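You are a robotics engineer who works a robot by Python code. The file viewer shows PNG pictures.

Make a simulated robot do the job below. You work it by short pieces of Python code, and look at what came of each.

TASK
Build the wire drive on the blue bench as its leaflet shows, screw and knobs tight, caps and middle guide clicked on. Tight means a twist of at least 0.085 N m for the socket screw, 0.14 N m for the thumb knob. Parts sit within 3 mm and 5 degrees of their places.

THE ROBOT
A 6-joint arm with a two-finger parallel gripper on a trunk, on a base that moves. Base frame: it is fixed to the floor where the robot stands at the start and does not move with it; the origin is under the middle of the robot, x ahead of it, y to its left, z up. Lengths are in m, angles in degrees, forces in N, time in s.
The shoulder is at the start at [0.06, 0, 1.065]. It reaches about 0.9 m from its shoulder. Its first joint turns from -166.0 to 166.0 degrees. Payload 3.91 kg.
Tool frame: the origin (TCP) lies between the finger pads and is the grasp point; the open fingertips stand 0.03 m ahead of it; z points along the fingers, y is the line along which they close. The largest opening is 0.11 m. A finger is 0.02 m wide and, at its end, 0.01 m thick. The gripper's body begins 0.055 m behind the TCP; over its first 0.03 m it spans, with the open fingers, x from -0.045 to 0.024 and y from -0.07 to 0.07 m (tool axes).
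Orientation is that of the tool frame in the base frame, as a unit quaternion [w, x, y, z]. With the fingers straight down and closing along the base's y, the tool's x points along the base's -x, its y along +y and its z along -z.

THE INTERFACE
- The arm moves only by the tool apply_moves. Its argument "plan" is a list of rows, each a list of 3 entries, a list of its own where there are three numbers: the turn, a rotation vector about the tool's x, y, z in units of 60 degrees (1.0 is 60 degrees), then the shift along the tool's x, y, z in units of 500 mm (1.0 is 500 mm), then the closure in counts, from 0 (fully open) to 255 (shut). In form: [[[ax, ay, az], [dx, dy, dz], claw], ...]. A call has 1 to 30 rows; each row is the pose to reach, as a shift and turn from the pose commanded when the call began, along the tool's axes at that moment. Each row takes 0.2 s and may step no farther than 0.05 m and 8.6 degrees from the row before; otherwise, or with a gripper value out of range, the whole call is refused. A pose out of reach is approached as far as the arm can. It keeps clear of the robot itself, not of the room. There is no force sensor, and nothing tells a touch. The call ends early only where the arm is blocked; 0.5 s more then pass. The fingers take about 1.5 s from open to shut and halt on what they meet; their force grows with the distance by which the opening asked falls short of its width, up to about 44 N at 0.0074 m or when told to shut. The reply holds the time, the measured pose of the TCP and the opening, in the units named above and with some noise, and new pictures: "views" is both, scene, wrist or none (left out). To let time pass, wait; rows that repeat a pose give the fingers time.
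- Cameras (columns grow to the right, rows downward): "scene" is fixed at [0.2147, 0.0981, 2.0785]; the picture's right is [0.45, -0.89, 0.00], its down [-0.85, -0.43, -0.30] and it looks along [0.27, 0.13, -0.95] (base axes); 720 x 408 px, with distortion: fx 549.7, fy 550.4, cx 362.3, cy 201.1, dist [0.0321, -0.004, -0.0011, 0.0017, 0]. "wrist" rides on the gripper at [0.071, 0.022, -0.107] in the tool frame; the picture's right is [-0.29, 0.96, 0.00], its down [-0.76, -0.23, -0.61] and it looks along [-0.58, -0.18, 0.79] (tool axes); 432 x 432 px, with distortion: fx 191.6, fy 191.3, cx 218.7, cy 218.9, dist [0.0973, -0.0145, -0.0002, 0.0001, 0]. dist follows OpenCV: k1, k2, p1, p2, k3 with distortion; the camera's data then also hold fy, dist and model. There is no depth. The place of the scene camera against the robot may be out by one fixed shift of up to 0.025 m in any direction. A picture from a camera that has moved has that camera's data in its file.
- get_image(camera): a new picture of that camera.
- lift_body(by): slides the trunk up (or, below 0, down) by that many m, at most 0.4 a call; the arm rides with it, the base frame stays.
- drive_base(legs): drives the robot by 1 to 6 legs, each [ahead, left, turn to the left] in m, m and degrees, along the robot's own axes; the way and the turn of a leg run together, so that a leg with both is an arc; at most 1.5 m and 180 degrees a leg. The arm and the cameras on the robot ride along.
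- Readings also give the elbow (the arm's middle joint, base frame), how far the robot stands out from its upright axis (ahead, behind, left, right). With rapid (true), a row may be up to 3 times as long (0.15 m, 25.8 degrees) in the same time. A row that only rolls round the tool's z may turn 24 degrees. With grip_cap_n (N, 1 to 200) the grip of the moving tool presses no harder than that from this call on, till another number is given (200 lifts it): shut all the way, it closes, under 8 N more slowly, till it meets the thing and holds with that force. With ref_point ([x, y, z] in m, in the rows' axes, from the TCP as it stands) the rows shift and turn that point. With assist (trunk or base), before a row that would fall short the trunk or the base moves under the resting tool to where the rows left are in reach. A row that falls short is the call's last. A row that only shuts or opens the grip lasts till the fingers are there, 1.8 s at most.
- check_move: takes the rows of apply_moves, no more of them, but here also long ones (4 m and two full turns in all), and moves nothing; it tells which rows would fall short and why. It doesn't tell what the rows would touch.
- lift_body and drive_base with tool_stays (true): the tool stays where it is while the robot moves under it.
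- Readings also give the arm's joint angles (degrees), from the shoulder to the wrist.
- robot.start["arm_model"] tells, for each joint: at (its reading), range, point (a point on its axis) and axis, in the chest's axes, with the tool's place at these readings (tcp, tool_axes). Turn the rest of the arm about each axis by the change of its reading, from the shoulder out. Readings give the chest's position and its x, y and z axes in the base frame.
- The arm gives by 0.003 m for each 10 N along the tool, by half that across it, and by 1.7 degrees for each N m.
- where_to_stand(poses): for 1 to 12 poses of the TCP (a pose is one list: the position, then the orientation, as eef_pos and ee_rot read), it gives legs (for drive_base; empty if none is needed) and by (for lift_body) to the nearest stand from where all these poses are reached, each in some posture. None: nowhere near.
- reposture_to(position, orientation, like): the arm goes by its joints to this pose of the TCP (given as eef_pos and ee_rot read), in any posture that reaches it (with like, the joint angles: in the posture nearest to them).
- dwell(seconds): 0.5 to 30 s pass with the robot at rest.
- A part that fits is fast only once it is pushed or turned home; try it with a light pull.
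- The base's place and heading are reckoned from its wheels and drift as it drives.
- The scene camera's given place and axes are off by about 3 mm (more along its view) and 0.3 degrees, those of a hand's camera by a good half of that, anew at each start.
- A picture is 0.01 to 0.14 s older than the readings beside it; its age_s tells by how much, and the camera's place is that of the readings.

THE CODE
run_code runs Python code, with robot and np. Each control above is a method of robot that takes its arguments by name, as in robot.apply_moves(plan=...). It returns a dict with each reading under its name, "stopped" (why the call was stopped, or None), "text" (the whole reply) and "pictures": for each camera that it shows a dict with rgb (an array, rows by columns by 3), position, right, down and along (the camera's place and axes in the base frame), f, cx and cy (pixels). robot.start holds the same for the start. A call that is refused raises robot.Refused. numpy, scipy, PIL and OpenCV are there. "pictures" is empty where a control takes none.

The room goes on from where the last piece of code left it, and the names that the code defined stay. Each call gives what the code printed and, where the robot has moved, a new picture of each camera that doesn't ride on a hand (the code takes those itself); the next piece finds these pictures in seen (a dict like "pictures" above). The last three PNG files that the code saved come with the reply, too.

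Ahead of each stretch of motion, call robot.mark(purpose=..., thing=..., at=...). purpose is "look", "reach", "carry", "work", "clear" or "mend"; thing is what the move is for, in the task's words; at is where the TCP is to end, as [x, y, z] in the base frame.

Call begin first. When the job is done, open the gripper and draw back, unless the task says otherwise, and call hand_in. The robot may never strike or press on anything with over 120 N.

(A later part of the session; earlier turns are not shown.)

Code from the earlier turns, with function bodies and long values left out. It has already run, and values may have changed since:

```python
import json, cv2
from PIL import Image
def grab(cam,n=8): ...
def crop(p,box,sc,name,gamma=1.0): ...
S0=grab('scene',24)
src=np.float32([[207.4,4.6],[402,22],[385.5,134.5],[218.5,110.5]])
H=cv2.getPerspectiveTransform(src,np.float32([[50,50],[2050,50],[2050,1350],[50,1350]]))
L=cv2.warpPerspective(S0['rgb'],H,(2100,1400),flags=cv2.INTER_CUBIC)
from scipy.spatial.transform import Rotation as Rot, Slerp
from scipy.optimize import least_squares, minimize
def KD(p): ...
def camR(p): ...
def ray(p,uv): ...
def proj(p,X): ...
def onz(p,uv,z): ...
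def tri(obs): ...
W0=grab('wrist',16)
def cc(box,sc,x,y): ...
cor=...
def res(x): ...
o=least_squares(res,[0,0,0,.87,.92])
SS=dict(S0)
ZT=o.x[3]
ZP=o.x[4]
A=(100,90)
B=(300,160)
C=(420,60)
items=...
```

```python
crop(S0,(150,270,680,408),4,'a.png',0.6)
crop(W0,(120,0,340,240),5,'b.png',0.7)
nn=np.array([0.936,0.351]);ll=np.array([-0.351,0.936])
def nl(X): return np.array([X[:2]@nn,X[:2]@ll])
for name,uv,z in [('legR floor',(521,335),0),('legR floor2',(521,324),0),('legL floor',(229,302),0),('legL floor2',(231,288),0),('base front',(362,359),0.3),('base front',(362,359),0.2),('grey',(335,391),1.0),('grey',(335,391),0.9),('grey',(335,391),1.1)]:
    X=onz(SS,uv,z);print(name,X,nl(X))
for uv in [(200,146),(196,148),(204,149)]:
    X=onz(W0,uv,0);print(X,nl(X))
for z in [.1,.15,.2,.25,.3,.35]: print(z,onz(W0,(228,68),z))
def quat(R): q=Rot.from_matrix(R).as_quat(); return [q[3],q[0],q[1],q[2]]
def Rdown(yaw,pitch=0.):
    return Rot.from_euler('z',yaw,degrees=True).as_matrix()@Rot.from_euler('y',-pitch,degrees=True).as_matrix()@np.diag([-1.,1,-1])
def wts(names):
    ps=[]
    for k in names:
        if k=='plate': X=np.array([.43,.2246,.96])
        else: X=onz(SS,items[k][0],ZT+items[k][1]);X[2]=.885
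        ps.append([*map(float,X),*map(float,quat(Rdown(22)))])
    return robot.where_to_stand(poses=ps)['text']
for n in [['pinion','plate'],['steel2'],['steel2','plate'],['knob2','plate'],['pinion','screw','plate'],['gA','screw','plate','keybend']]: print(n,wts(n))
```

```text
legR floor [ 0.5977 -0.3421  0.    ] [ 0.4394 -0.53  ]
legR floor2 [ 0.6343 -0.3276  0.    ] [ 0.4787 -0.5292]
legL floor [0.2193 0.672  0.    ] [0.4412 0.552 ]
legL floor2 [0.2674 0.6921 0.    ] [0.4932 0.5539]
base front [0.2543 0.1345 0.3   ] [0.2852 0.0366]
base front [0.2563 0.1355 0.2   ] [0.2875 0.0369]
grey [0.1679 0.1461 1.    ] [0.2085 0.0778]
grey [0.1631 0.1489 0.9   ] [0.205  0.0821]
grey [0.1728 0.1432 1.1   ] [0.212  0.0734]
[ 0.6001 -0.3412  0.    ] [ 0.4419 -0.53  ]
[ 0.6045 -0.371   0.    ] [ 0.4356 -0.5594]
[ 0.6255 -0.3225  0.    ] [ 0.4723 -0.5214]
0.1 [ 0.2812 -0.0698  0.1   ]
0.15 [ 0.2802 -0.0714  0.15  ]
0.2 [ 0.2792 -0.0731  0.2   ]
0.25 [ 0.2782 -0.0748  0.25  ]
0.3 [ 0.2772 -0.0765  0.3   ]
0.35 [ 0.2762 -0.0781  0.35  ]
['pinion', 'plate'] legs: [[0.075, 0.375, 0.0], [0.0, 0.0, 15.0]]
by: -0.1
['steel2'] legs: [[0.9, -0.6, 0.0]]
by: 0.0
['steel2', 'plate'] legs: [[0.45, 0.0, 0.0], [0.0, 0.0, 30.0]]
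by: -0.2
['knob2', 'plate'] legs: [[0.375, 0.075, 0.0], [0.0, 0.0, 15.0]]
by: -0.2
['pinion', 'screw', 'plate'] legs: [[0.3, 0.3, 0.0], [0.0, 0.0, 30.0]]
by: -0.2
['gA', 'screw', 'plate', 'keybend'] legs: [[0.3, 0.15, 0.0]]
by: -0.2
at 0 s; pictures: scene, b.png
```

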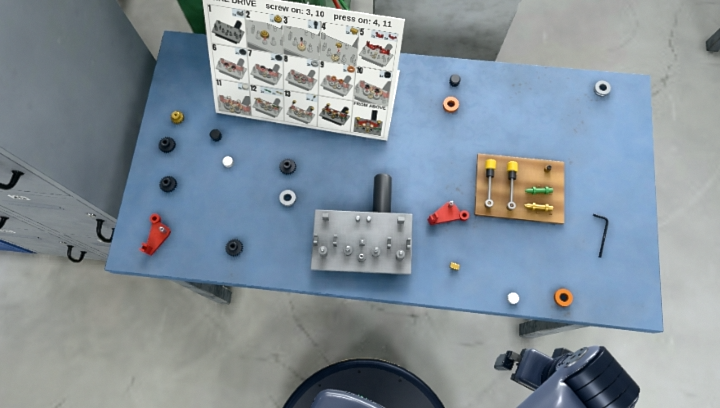

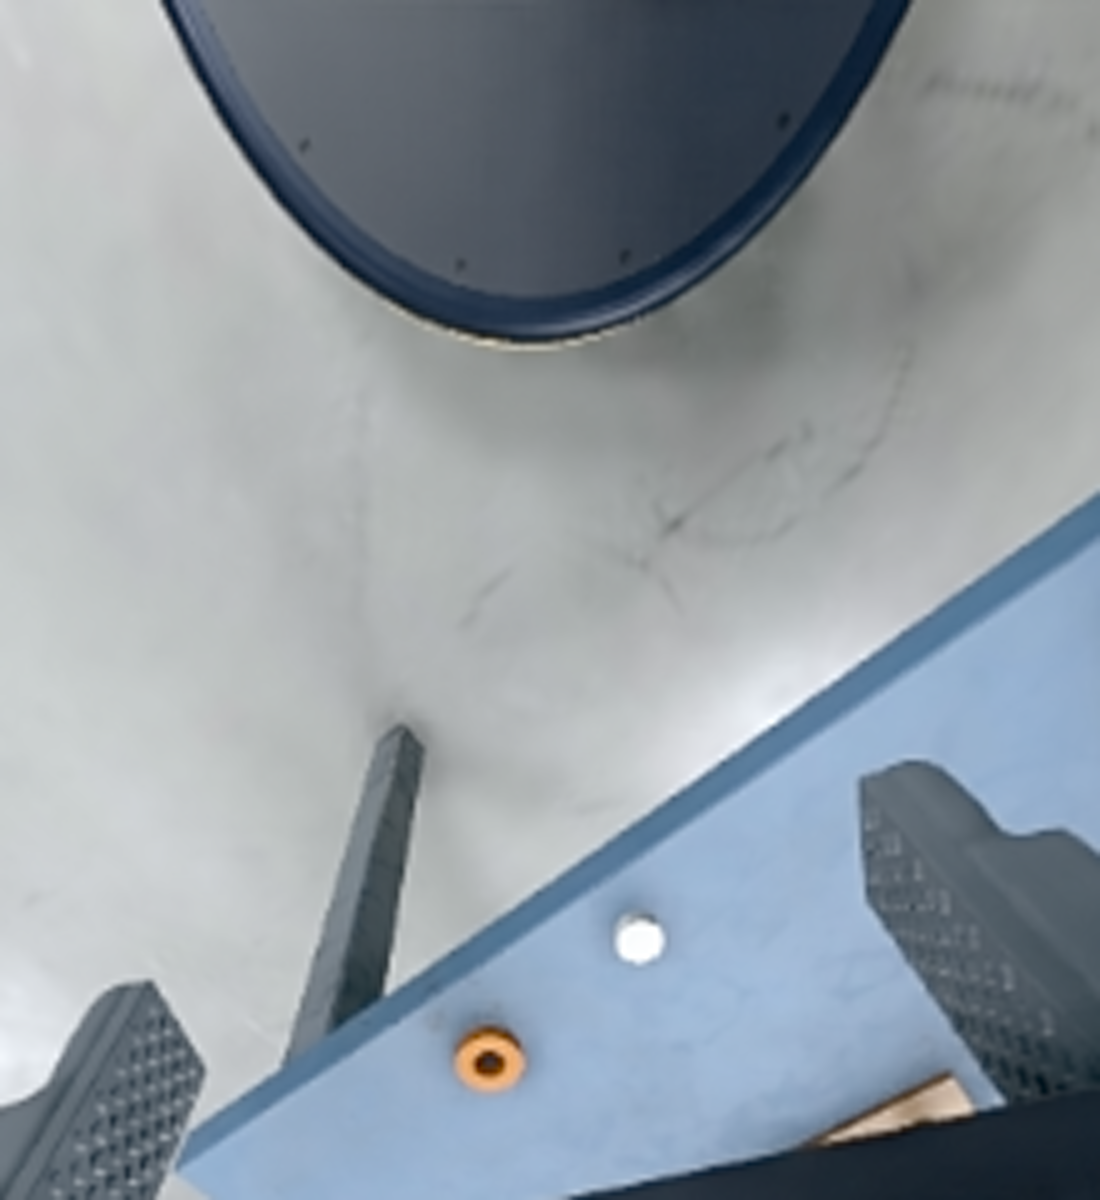

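View /workdir/runs/start0/a.png

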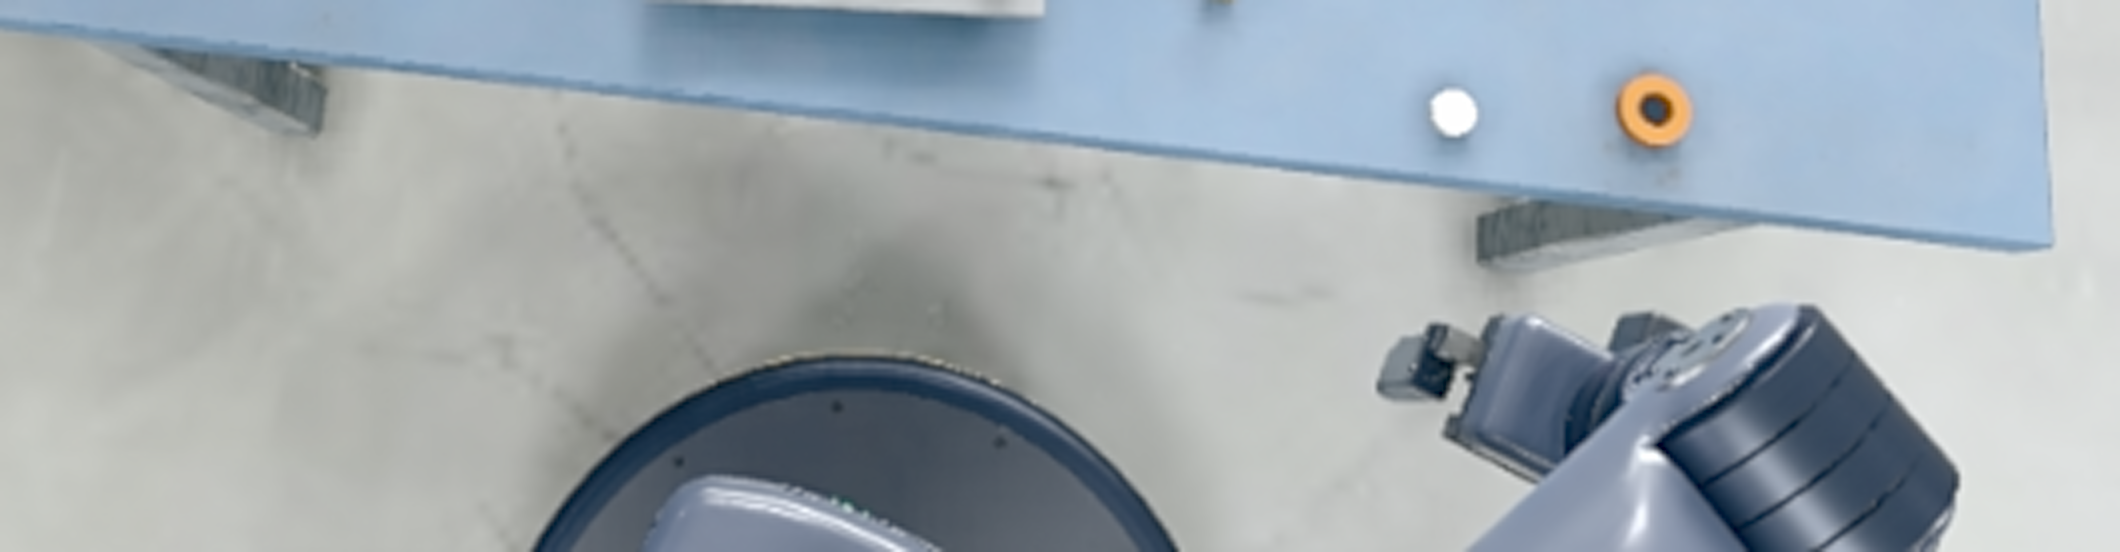

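```python
am=robot.start['arm_model']
def fk(q,chestp=None,chestR=None):
    # returns tcp pos and R in chest frame
    T=np.eye(4)
    pts=[]
    for i in range(7):
        ax=np.array(am['axis'][i]);
        if np.linalg.norm(ax)<.5: continue
        ax=ax/np.linalg.norm(ax);p=np.array(am['point'][i]);R=Rot.from_rotvec(ax*np.radians(q[i]-am['at'][i])).as_matrix()
        pts.append(T[:3,:3]@p+T[:3,3])
        M=np.eye(4);M[:3,:3]=R;M[:3,3]=p-R@p;T=T@M
    P=T[:3,:3]@np.array(am['tcp'])+T[:3,3];R=T[:3,:3]@np.array(am['tool_axes']).T
    return P,R,pts
def ik(P,R,q0=None):
    q0=np.array(am['at'] if q0 is None else q0,float);idx=[0,1,3,4,5,6]
    lo=np.array([am['range'][i][0] for i in idx]);hi=np.array([am['range'][i][1] for i in idx])
    def f(x):
        q=q0.copy();q[idx]=x;p,r,_=fk(q)
        return np.r_[(p-P)*1000,Rot.from_matrix(r@R.T).as_rotvec()*300]
    o=least_squares(f,np.clip(q0[idx],lo+.1,hi-.1),bounds=(lo,hi));q=q0.copy();q[idx]=o.x
    return q,np.linalg.norm(o.fun)
Pc=np.array([.328,-.132,1.198]);Rc=np.diag([-1.,1,-1])
def row(P,R,claw,P0=None,R0=None):
    P0=Pc if P0 is None else P0;R0=Rc if R0 is None else R0
    return [[float(v) for v in np.degrees(Rot.from_matrix(R0.T@R).as_rotvec())/60],[float(v) for v in R0.T@(np.asarray(P)-P0)/.5],int(round(claw))]
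for r_,z in [(.66,.885),(.68,.885),(.69,.885),(.70,.885),(.69,.95),(.68,1.0),(.30,.96),(.25,.96),(.2,.96),(.25,1.05)]:
    P=np.array([.06+r_,0,z]);q,e=ik(P-[0,0,1.0642],Rdown(0))
    print(r_,z,q.round(1),round(e,1),robot.check_move(plan=[row(P,Rdown(0),0)])['text'].replace('\n',' | '))
```

```text
0.66 0.885 [-0.  73.4  0.  30.  -0.  76.6  0. ] 0.0 every row is in reach
0.68 0.885 [-0.  78.8  0.  18.9 -0.  82.3  0. ] 0.0 every row is in reach
0.69 0.885 [-0.  82.4  0.  11.4 -0.  86.2  0. ] 0.0 every row is in reach
0.7 0.885 [-0.  87.   0.   2.  -0.  90.9  0. ] 1.5 every row is in reach
0.69 0.95 [-0.  79.8  0.   5.8 -0.  94.5  0. ] 0.0 every row is in reach
0.68 1.0 [-0.  74.7  0.   7.5 -0.  97.8  0. ] 0.0 every row is in reach
0.3 0.96 [ -0.1  17.4   0.  116.8  -0.   45.8   0.1] 0.0 every row is in reach
0.25 0.96 [ -0.1  10.7   0.  125.3  -0.   44.    0.1] 0.0 every row is in reach
0.2 0.96 [ -0.1   3.3   0.  133.3  -0.   43.5   0.1] 0.0 every row is in reach
0.25 1.05 [ -0.1  -1.5   0.  117.2  -0.   64.4   0.1] 0.0 every row is in reach
at 0 s; pictures: scene
```

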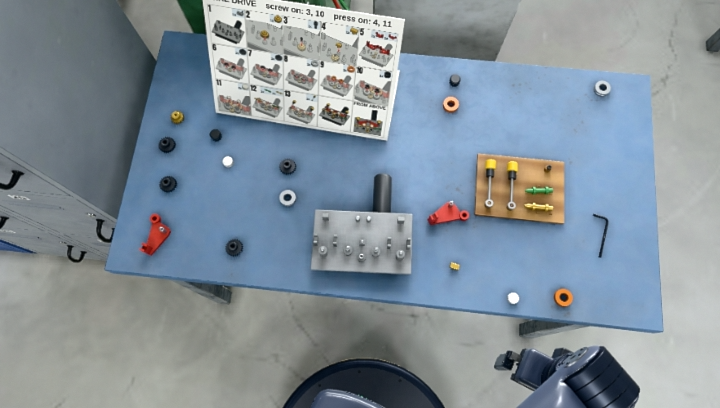

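```python
crop(S0,(275,350,455,408),10,'a.png',0.8)
for uv in [(645,520),(665,492),(705,477),(780,485),(850,507),(940,548)]:
    print(uv,[onz(SS,cc((150,270),4,*uv),z)[:2] for z in (.35,.6,.9)])
# base rim circle
pts=[(530,552),(600,460),(700,385),(850,353),(1000,385),(1100,455),(1180,550)]
for z in (.1,.2,.3,.35):
    X=onz(SS,np.array([cc((150,270),4,*u) for u in pts]),z);print(z,np.hypot(X[:,0],X[:,1]))
```

```text
(645, 520) [array([0.0837, 0.2169]), array([0.1034, 0.2022]), array([0.1271, 0.1845])]
(665, 492) [array([0.1073, 0.2129]), array([0.1236, 0.1987]), array([0.1432, 0.1818])]
(705, 477) [array([0.1298, 0.1914]), array([0.1428, 0.1804]), array([0.1584, 0.1672])]
(780, 485) [array([0.1498, 0.1393]), array([0.1599, 0.1359]), array([0.1721, 0.1317])]
(850, 507) [array([0.1595, 0.0864]), array([0.1682, 0.0906]), array([0.1786, 0.0957])]
(940, 548) [array([0.1641, 0.015 ]), array([0.1721, 0.0296]), array([0.1818, 0.0471])]
0.1 [0.3058 0.3017 0.301  0.2959 0.2965 0.297  0.3041]
0.2 [0.2963 0.2954 0.2971 0.2934 0.2929 0.2909 0.2944]
0.3 [0.2873 0.2894 0.2934 0.291  0.2893 0.2852 0.2852]
0.35 [0.2829 0.2865 0.2915 0.2898 0.2876 0.2824 0.2807]
at 0 s; pictures: a.png
```

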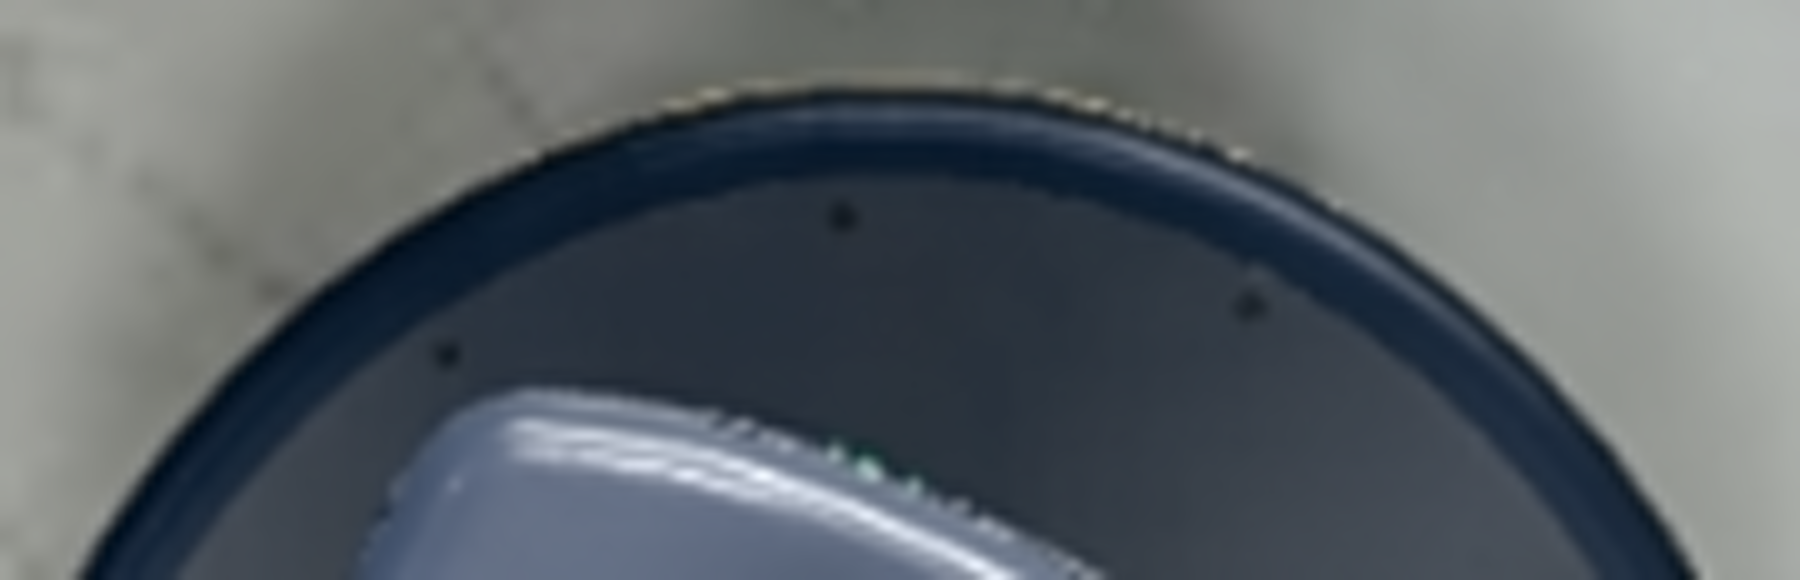

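```python
import pickle
LOG=[];PICS={}
last=robot.start
def q2R(q): return Rot.from_quat([q[1],q[2],q[3],q[0]]).as_matrix()
def chestT(r):
    T=np.eye(4);T[:3,:3]=np.array(r['chest axes']).T;T[:3,3]=r['chest position'];return T
def show(r):
    print('t',r['time'],'stopped',r['stopped'],'pos',r['eef_pos'],'gap',r['finger_gap'],'q',r['joint angles'],'base',r['robot x, y, heading'],'chest',r['chest position'])
def drive(legs):
    global Pc,Rc,last
    T0=chestT(last);r=robot.drive_base(legs=legs);T1=chestT(r)
    D=T1@np.linalg.inv(T0);Pc=D[:3,:3]@Pc+D[:3,3];Rc=D[:3,:3]@Rc;last=r;LOG.append(('drive',legs,r['text']));show(r);return r
tg=0.182*nn+0.125*ll;th=20.5
a=np.radians(-th/2);cmd=np.array([[np.cos(a),-np.sin(a)],[np.sin(a),np.cos(a)]])@tg/np.sinc(th/360)
print(tg,cmd)
robot.mark(purpose='reach',thing='brass pinion',at=[0.544,0.781,0.885])
r=drive([[float(cmd[0]),float(cmd[1]),th]])
print(r['text']);print(Pc,Rc)
W1=grab('wrist',8);print({k:v for k,v in W1.items() if k!='rgb'})
crop(W1,(0,0,432,432),3,'a.png',0.8)
```

```text
[0.1265 0.1809] [0.1575 0.1563]
t 2.0 stopped None pos [0.4791, 0.1725, 1.1989] gap 0.1102 q [26.1, -1.3, 0.0, 90.4, 0.0, 90.9, -26.1] base [0.1277, 0.1816, 20.4] chest [0.1264, 0.1801, 1.0644]
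time: 2.0
eef_pos: [0.4791, 0.1725, 1.1989]
ee_rot: [0.0, -0.178, 0.984, -0.001]
finger_gap: 0.1102
joint angles: [26.1, -1.3, 0.0, 90.4, 0.0, 90.9, -26.1]
elbow: [0.1425, 0.2052, 1.4256]
trunk travel left (down, up): [-0.505, 0.085]
robot x, y, heading: [0.1277, 0.1816, 20.4]
stands out: [0.379, 0.296, 0.296, 0.296]
chest position: [0.1264, 0.1801, 1.0644]
chest axes: [[0.9365, 0.3505, -0.0001], [-0.3505, 0.9365, -0.0003], [0.0, 0.0003, 1.0]]
[0.4795 0.1717 1.1982] [[-0.9365 -0.3505 -0.    ]
 [-0.3505  0.9365  0.    ]
 [ 0.      0.     -1.    ]]
{'position': array([0.4053, 0.1677, 1.3061]), 'right': array([-0.0648,  0.9979, -0.0014]), 'down': array([0.792 , 0.0524, 0.6082]), 'along': array([ 0.607 ,  0.0383, -0.7938]), 'f': 191.6, 'cx': 218.7, 'cy': 218.9, 'fy': 191.3, 'dist': array([ 0.0973, -0.0145, -0.0002,  0.0001,  0.    ]), 'model': 'radial', 'age_s': 0.037, 'r': {'stopped': None, 'text': 'taken', 'taken': ''}}
at 2 s; pictures: scene, a.png
```

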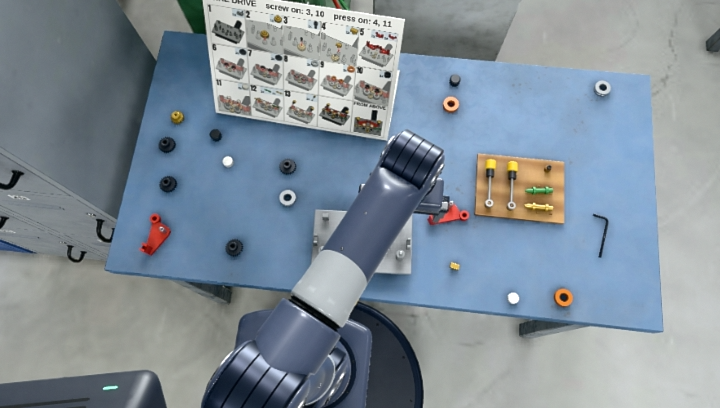

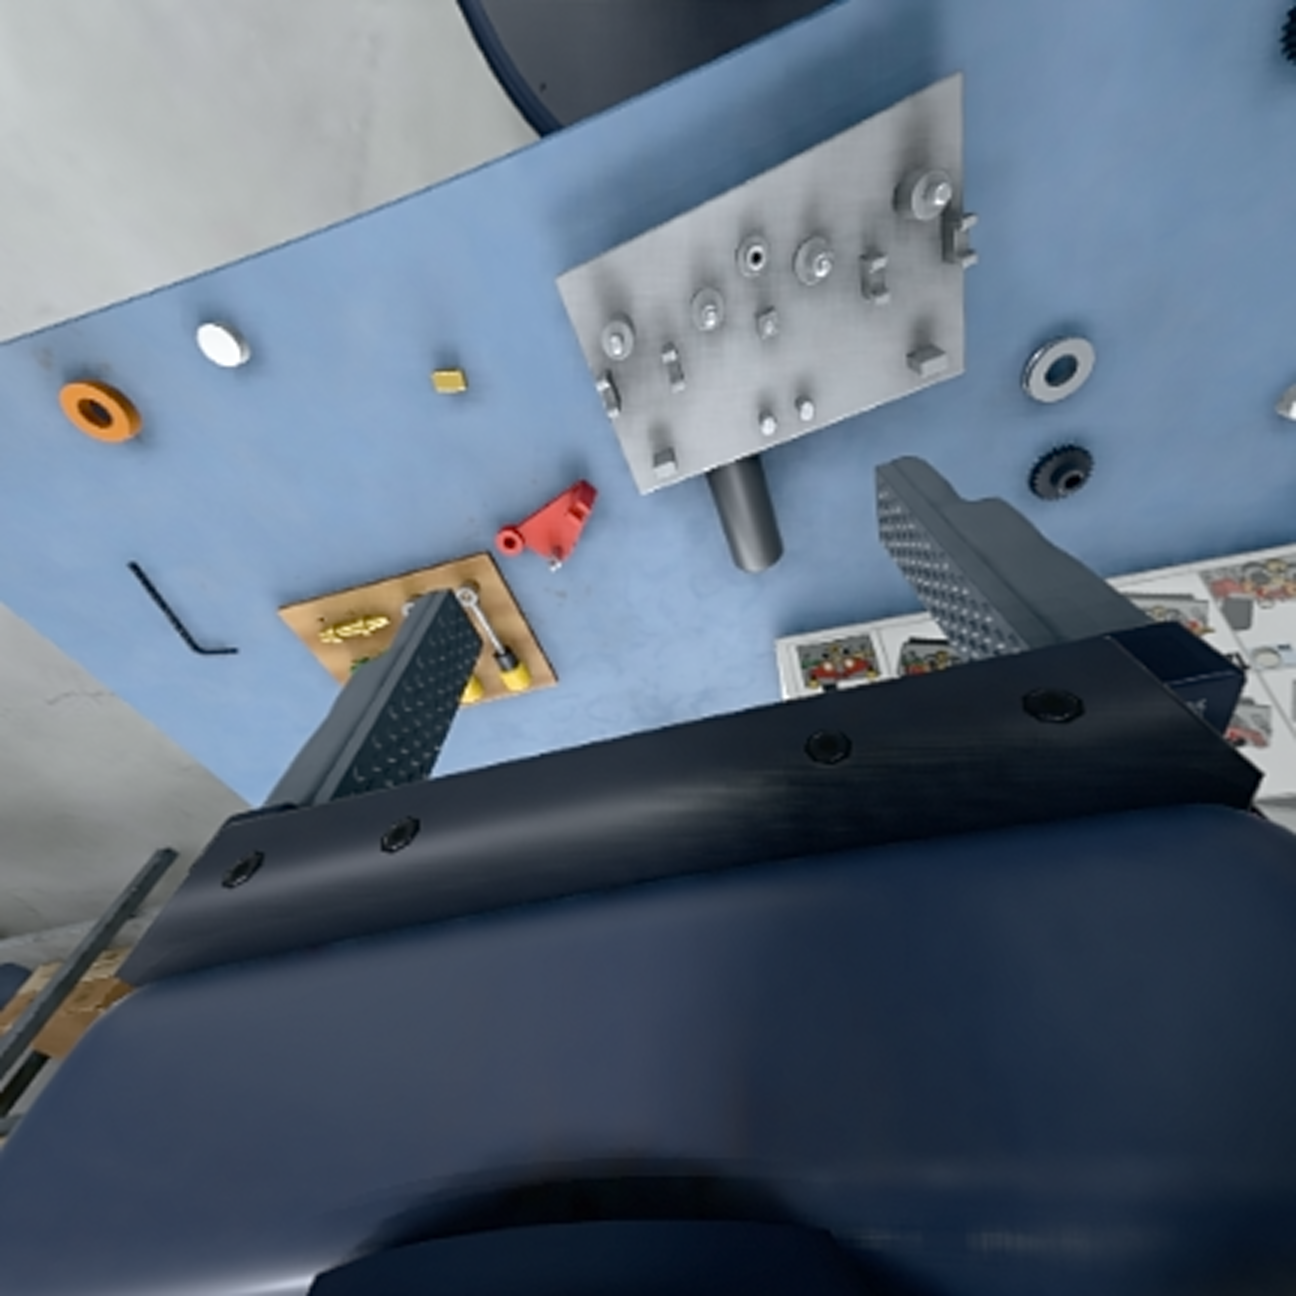

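```python
PICS['W0']=W0;PICS['W1']=W1
crop(W1,(175,15,335,195),9,'a.png',1.0)
Z=(0,0)
for n_,a,b in [('c2',cc((340,70),10,175,700),cc(Z,3,556,279)),('c3',cc((340,70),10,390,1160),cc(Z,3,642,494)),('cap2',(247.7,187),cc(Z,3,220,343)),('or2',(217.5,212),cc(Z,3,97,413)),('post',cc((340,70),10,565,822),cc(Z,3,615,343))]:
    print(n_,tri([(W0,a),(W1,b)]))
```

```text
c2 (array([0.4446, 0.1118, 0.9037]), [array([ 0.0054, -0.0098]), array([-0.0045,  0.0108])])
c3 (array([0.5648, 0.1668, 0.9049]), [array([-0.0537,  0.1125]), array([ 0.0569, -0.1062])])
cap2 (array([ 0.5012, -0.1073,  0.8706]), [array([-0.0975,  0.4867]), array([ 0.2315, -0.6054])])
or2 (array([ 0.5529, -0.2031,  0.8709]), [array([-0.0712,  0.464 ]), array([ 0.2947, -0.5721])])
post (array([0.4651, 0.1485, 0.9521]), [array([-0.0108,  0.0168]), array([ 0.0083, -0.0173])])
at 2 s; pictures: a.png
```

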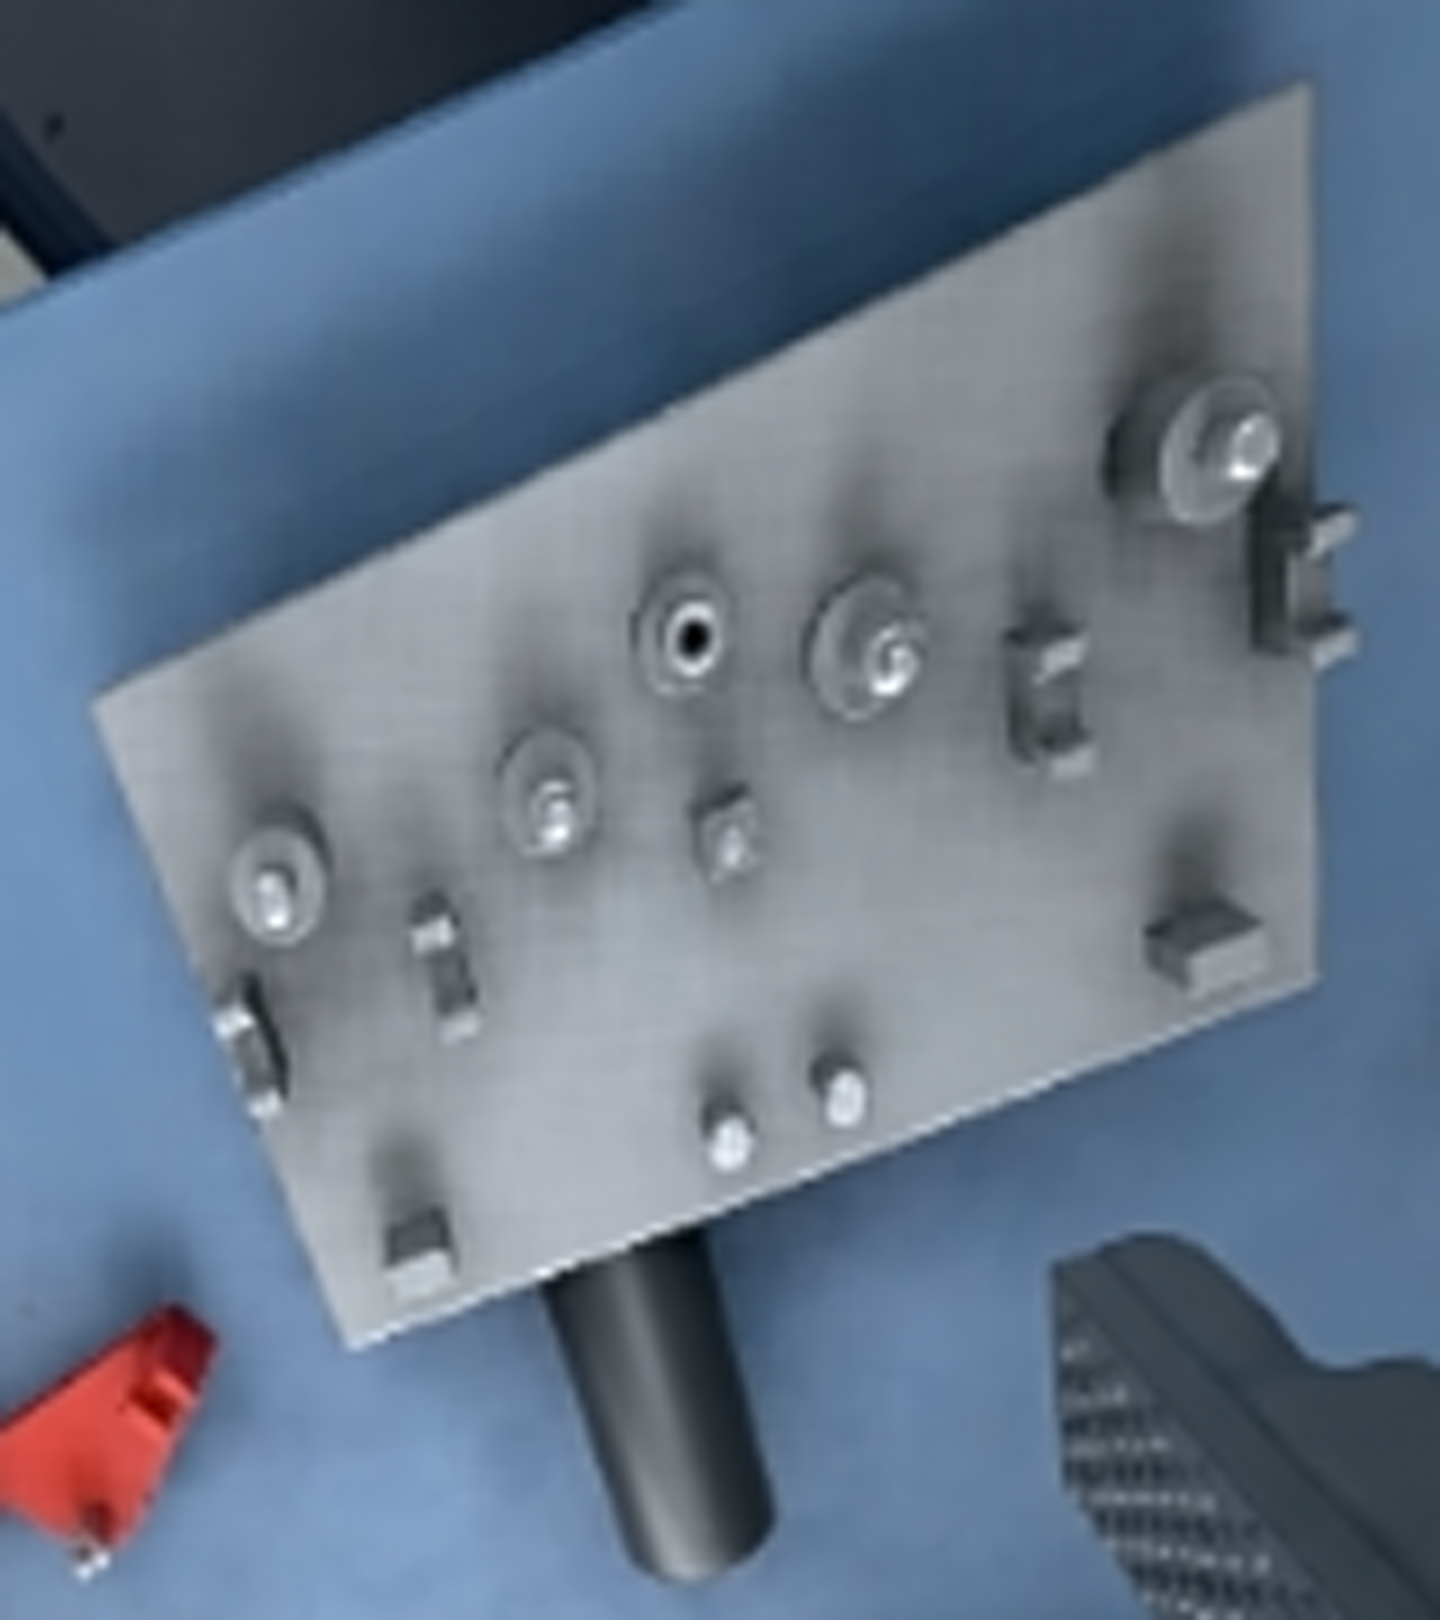

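```python
CL=0
def gap2cl(g): return int(np.clip(round(255*(1-g/0.1102)),0,255))
def mkpath(wps,blend=0.04,acc=0.45,P0=None,R0=None,c0=None):
    """wps: list of dict(P,R,cl,v); v = max m per row on the leg to it. returns list of (P,R,cl)"""
    Ps=[np.array(Pc if P0 is None else P0,float)];Rs=[Rc if R0 is None else R0];Cs=[CL if c0 is None else c0];Vs=[None];Bs=[0]
    for w in wps:
        Ps.append(np.array(w.get('P',Ps[-1]),float));Rs.append(w.get('R',Rs[-1]));Cs.append(w.get('cl',Cs[-1]));Vs.append(w.get('v',0.047));Bs.append(w.get('b',blend))
    n=len(Ps)-1;Lg=[max(np.linalg.norm(Ps[i+1]-Ps[i]),1e-9) for i in range(n)]
    U=np.linspace(0,n,400*n+1);seg=np.minimum(U.astype(int),n-1);fr=U-seg
    Pa=np.array(Ps);X=Pa[seg]+(Pa[seg+1]-Pa[seg])*fr[:,None]
    for i in range(1,n):
        b=min(Bs[i],Lg[i-1]*.5,Lg[i]*.5)
        if b<1e-4: continue
        u0=i-b/Lg[i-1];u1=i+b/Lg[i];A_=Pa[i]+(Pa[i-1]-Pa[i])*b/Lg[i-1];B_=Pa[i]+(Pa[i+1]-Pa[i])*b/Lg[i]
        m=(U>=u0)&(U<=u1);t=np.where(U[m]<i,.5*(U[m]-u0)/(i-u0),.5+.5*(U[m]-i)/(u1-i))[:,None]
        X[m]=(1-t)**2*A_+2*t*(1-t)*Pa[i]+t*t*B_
    RR=Slerp(np.arange(n+1),Rot.from_matrix(np.array(Rs)))(U);CC=np.interp(U,np.arange(n+1),Cs)
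    dl=np.linalg.norm(np.diff(X,axis=0),axis=1);da=np.degrees((RR[:-1].inv()*RR[1:]).magnitude())
    ds=np.maximum(np.maximum(dl/0.047,da/8.1),1e-7);vm=np.minimum(1,np.array(Vs[1:])[seg[:-1]]/0.047*ds/np.maximum(dl/0.047,1e-9))
    v=np.r_[0.0,np.minimum(vm[:-1],vm[1:]),0.0]
    for i in range(1,len(v)): v[i]=min(v[i],np.sqrt(v[i-1]**2+2*acc*ds[i-1]))
    for i in range(len(v)-2,-1,-1): v[i]=min(v[i],np.sqrt(v[i+1]**2+2*acc*ds[i]))
    T=np.r_[0,np.cumsum(2*ds/(v[:-1]+v[1:]+1e-12))];N=max(1,int(np.ceil(T[-1])))
    out=[]
    for k in range(1,N+1):
        u=np.interp(T[-1]*k/N,T,U)
        out.append((np.array([np.interp(u,U,X[:,j]) for j in range(3)]),Slerp(np.arange(n+1),Rot.from_matrix(np.array(Rs)))(min(u,n)).as_matrix(),float(np.interp(u,U,CC))))
    return out
def run(poses,cap=None,check=True,quiet=False,**kw):
    global Pc,Rc,CL,last
    while poses:
        k=len(poses) if len(poses)<=30 else (30 if len(poses)>45 else (len(poses)+1)//2)
        part,poses=poses[:k],poses[k:]
        plan=[row(*p) for p in part]
        if check:
            c=robot.check_move(plan=plan)['text']
            if 'every row is in reach' not in c: raise RuntimeError(c)
        a=dict(plan=plan,views='none',**kw)
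        if cap is not None: a['grip_cap_n']=cap
        r=robot.apply_moves(**a);last=r;LOG.append(('move',part,r['text']))
        Pc,Rc,CL=np.array(part[-1][0]),part[-1][1],int(round(part[-1][2]))
        if r['stopped']:
            print(r['text']);raise RuntimeError('stopped: '+str(r['stopped']))
    if not quiet: show(r);print('  meas-cmd mm',((np.array(r['eef_pos'])-Pc)*1000).round(1),'deg',np.degrees(Rot.from_matrix(q2R(r['ee_rot'])@Rc.T).as_rotvec()).round(2))
    return r
def go(*wps,cap=None,blend=0.04,acc=0.45,**kw): return run(mkpath(list(wps),blend,acc),cap=cap,**kw)
def snap(name,n=8):
    p=grab('wrist',n);p['Pc']=Pc.copy();p['Rc']=Rc.copy();p['rd']={k:v for k,v in last.items() if k not in('pictures','text')};PICS[name]=p;return p
def full(p,name='a.png',sc=3,g=0.85):
    a=cv2.resize(p['rgb'][:300],None,fx=sc,fy=sc,interpolation=cv2.INTER_CUBIC);a=255*(np.clip(a,0,255)/255)**g
    Image.fromarray(a.astype(np.uint8)).save(name)
def NL(n,l,z): return np.r_[n*nn+l*ll,z]
robot.mark(purpose='look',thing='pins of the base plate',at=[float(v) for v in NL(.49,.03,1.0)])
go(dict(P=NL(.49,.03,1.0),R=Rdown(24)))
W2=snap('W2');full(W2,sc=4)
print(W2['position'],camR(W2).T@Rc, Rc.T@(W2['position']-Pc))
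```

```text
t 3.9 stopped None pos [0.4474, 0.2007, 0.9975] gap 0.1102 q [20.5, 7.2, 0.0, 119.9, -0.2, 53.0, -23.6] base [0.1277, 0.1816, 20.4] chest [0.1264, 0.1801, 1.0644]
  meas-cmd mm [-0.7  0.6 -2.5] deg [-0.02  0.11 -0.21]
[0.375  0.1919 1.1056] [[-0.2934  0.956   0.0023]
 [-0.7618 -0.2323 -0.6047]
 [-0.5776 -0.1792  0.7964]] [ 0.0701  0.0223 -0.1056]
at 4 s; pictures: scene, a.png
```

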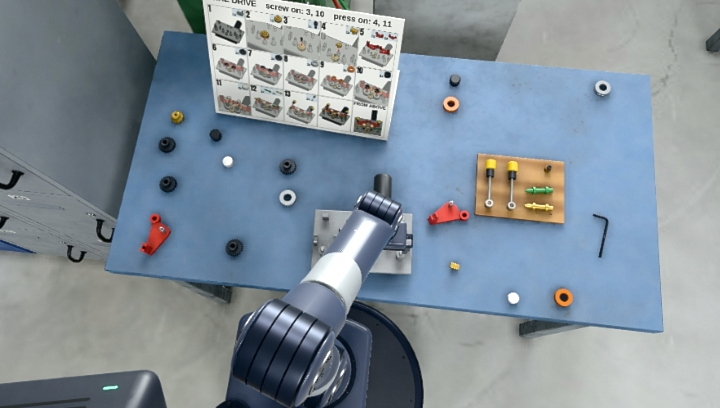

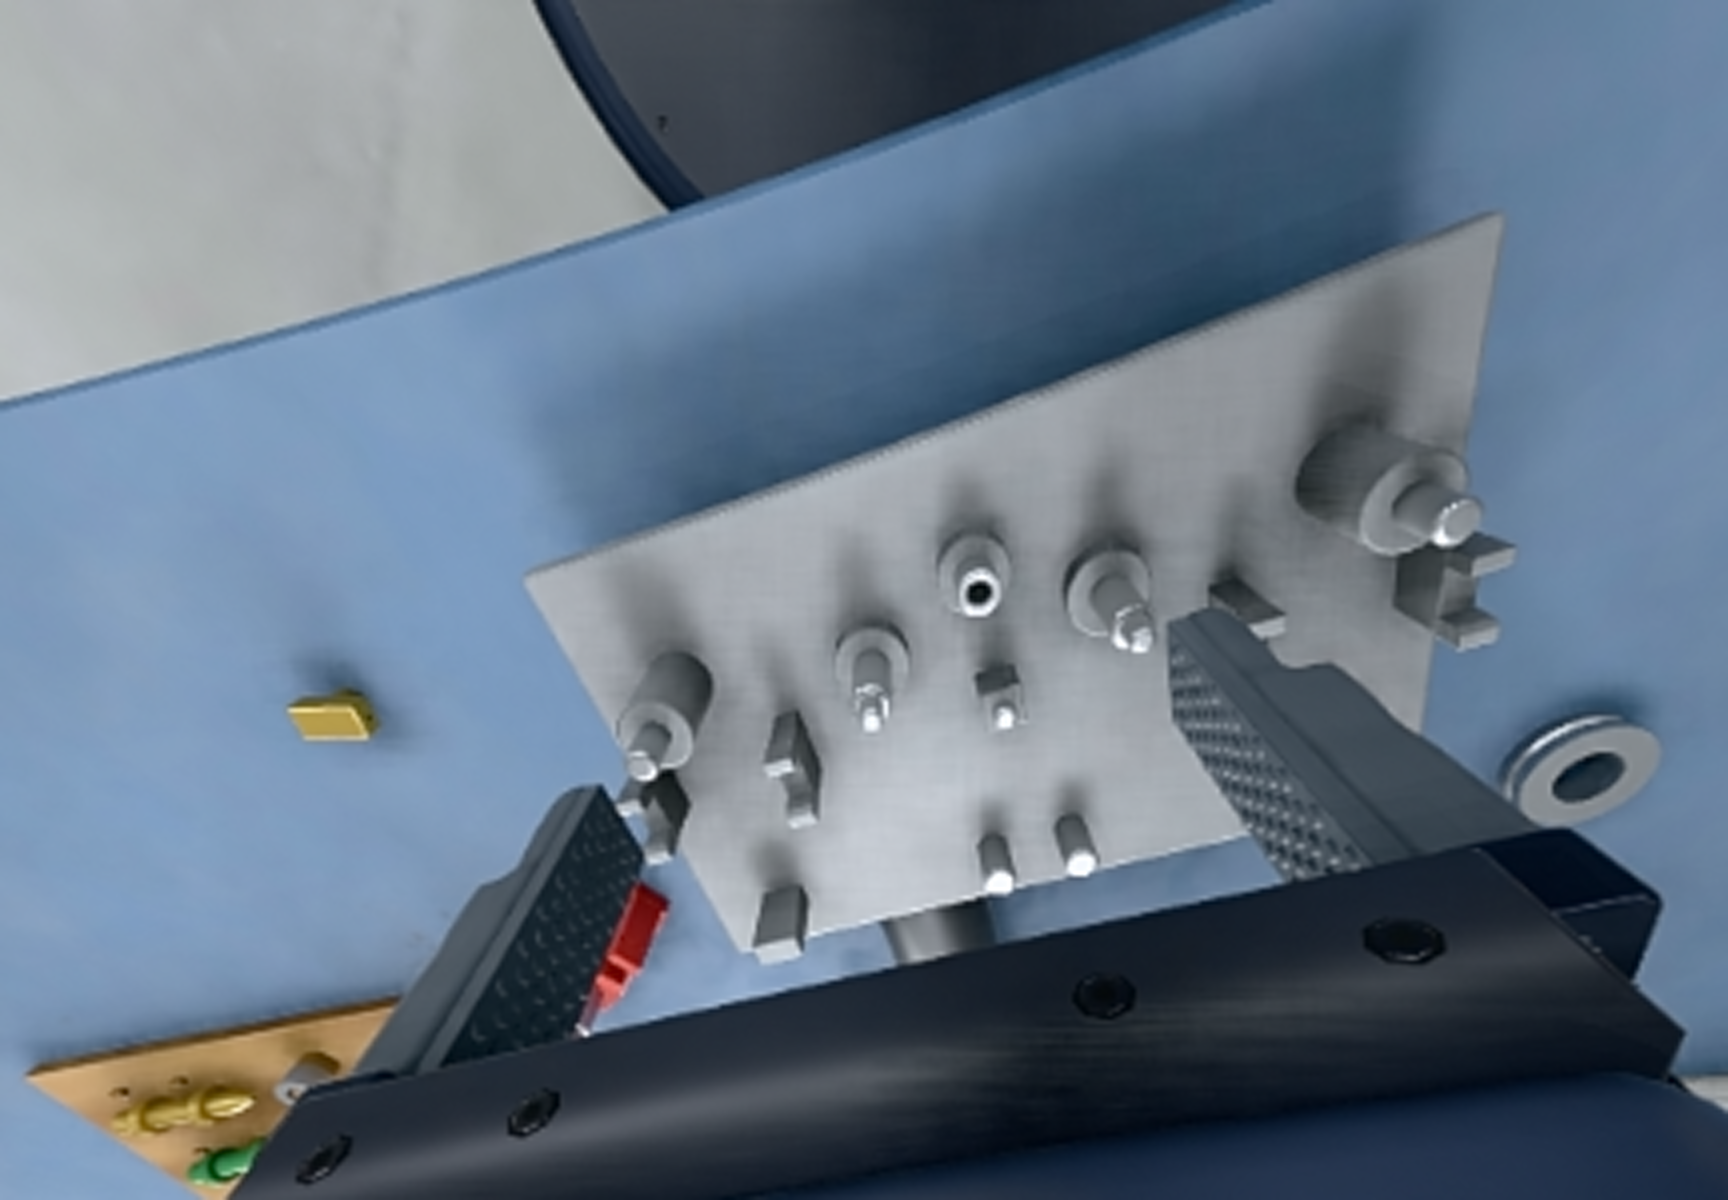

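```python
W2=snap('W2',24);print(W2['position'],W2['right'],W2['along'])
crop(W2,(195,120,305,235),14,'a.png',1.0)
crop(W2,(290,85,400,175),14,'b.png',1.0)
crop(W2,(60,140,220,250),10,'c.png',1.0)
```

```text
[0.375  0.1919 1.1056] [-0.1209  0.9927 -0.0023] [ 0.6005  0.0712 -0.7965]
at 4 s; pictures: a.png, b.png, c.png
```

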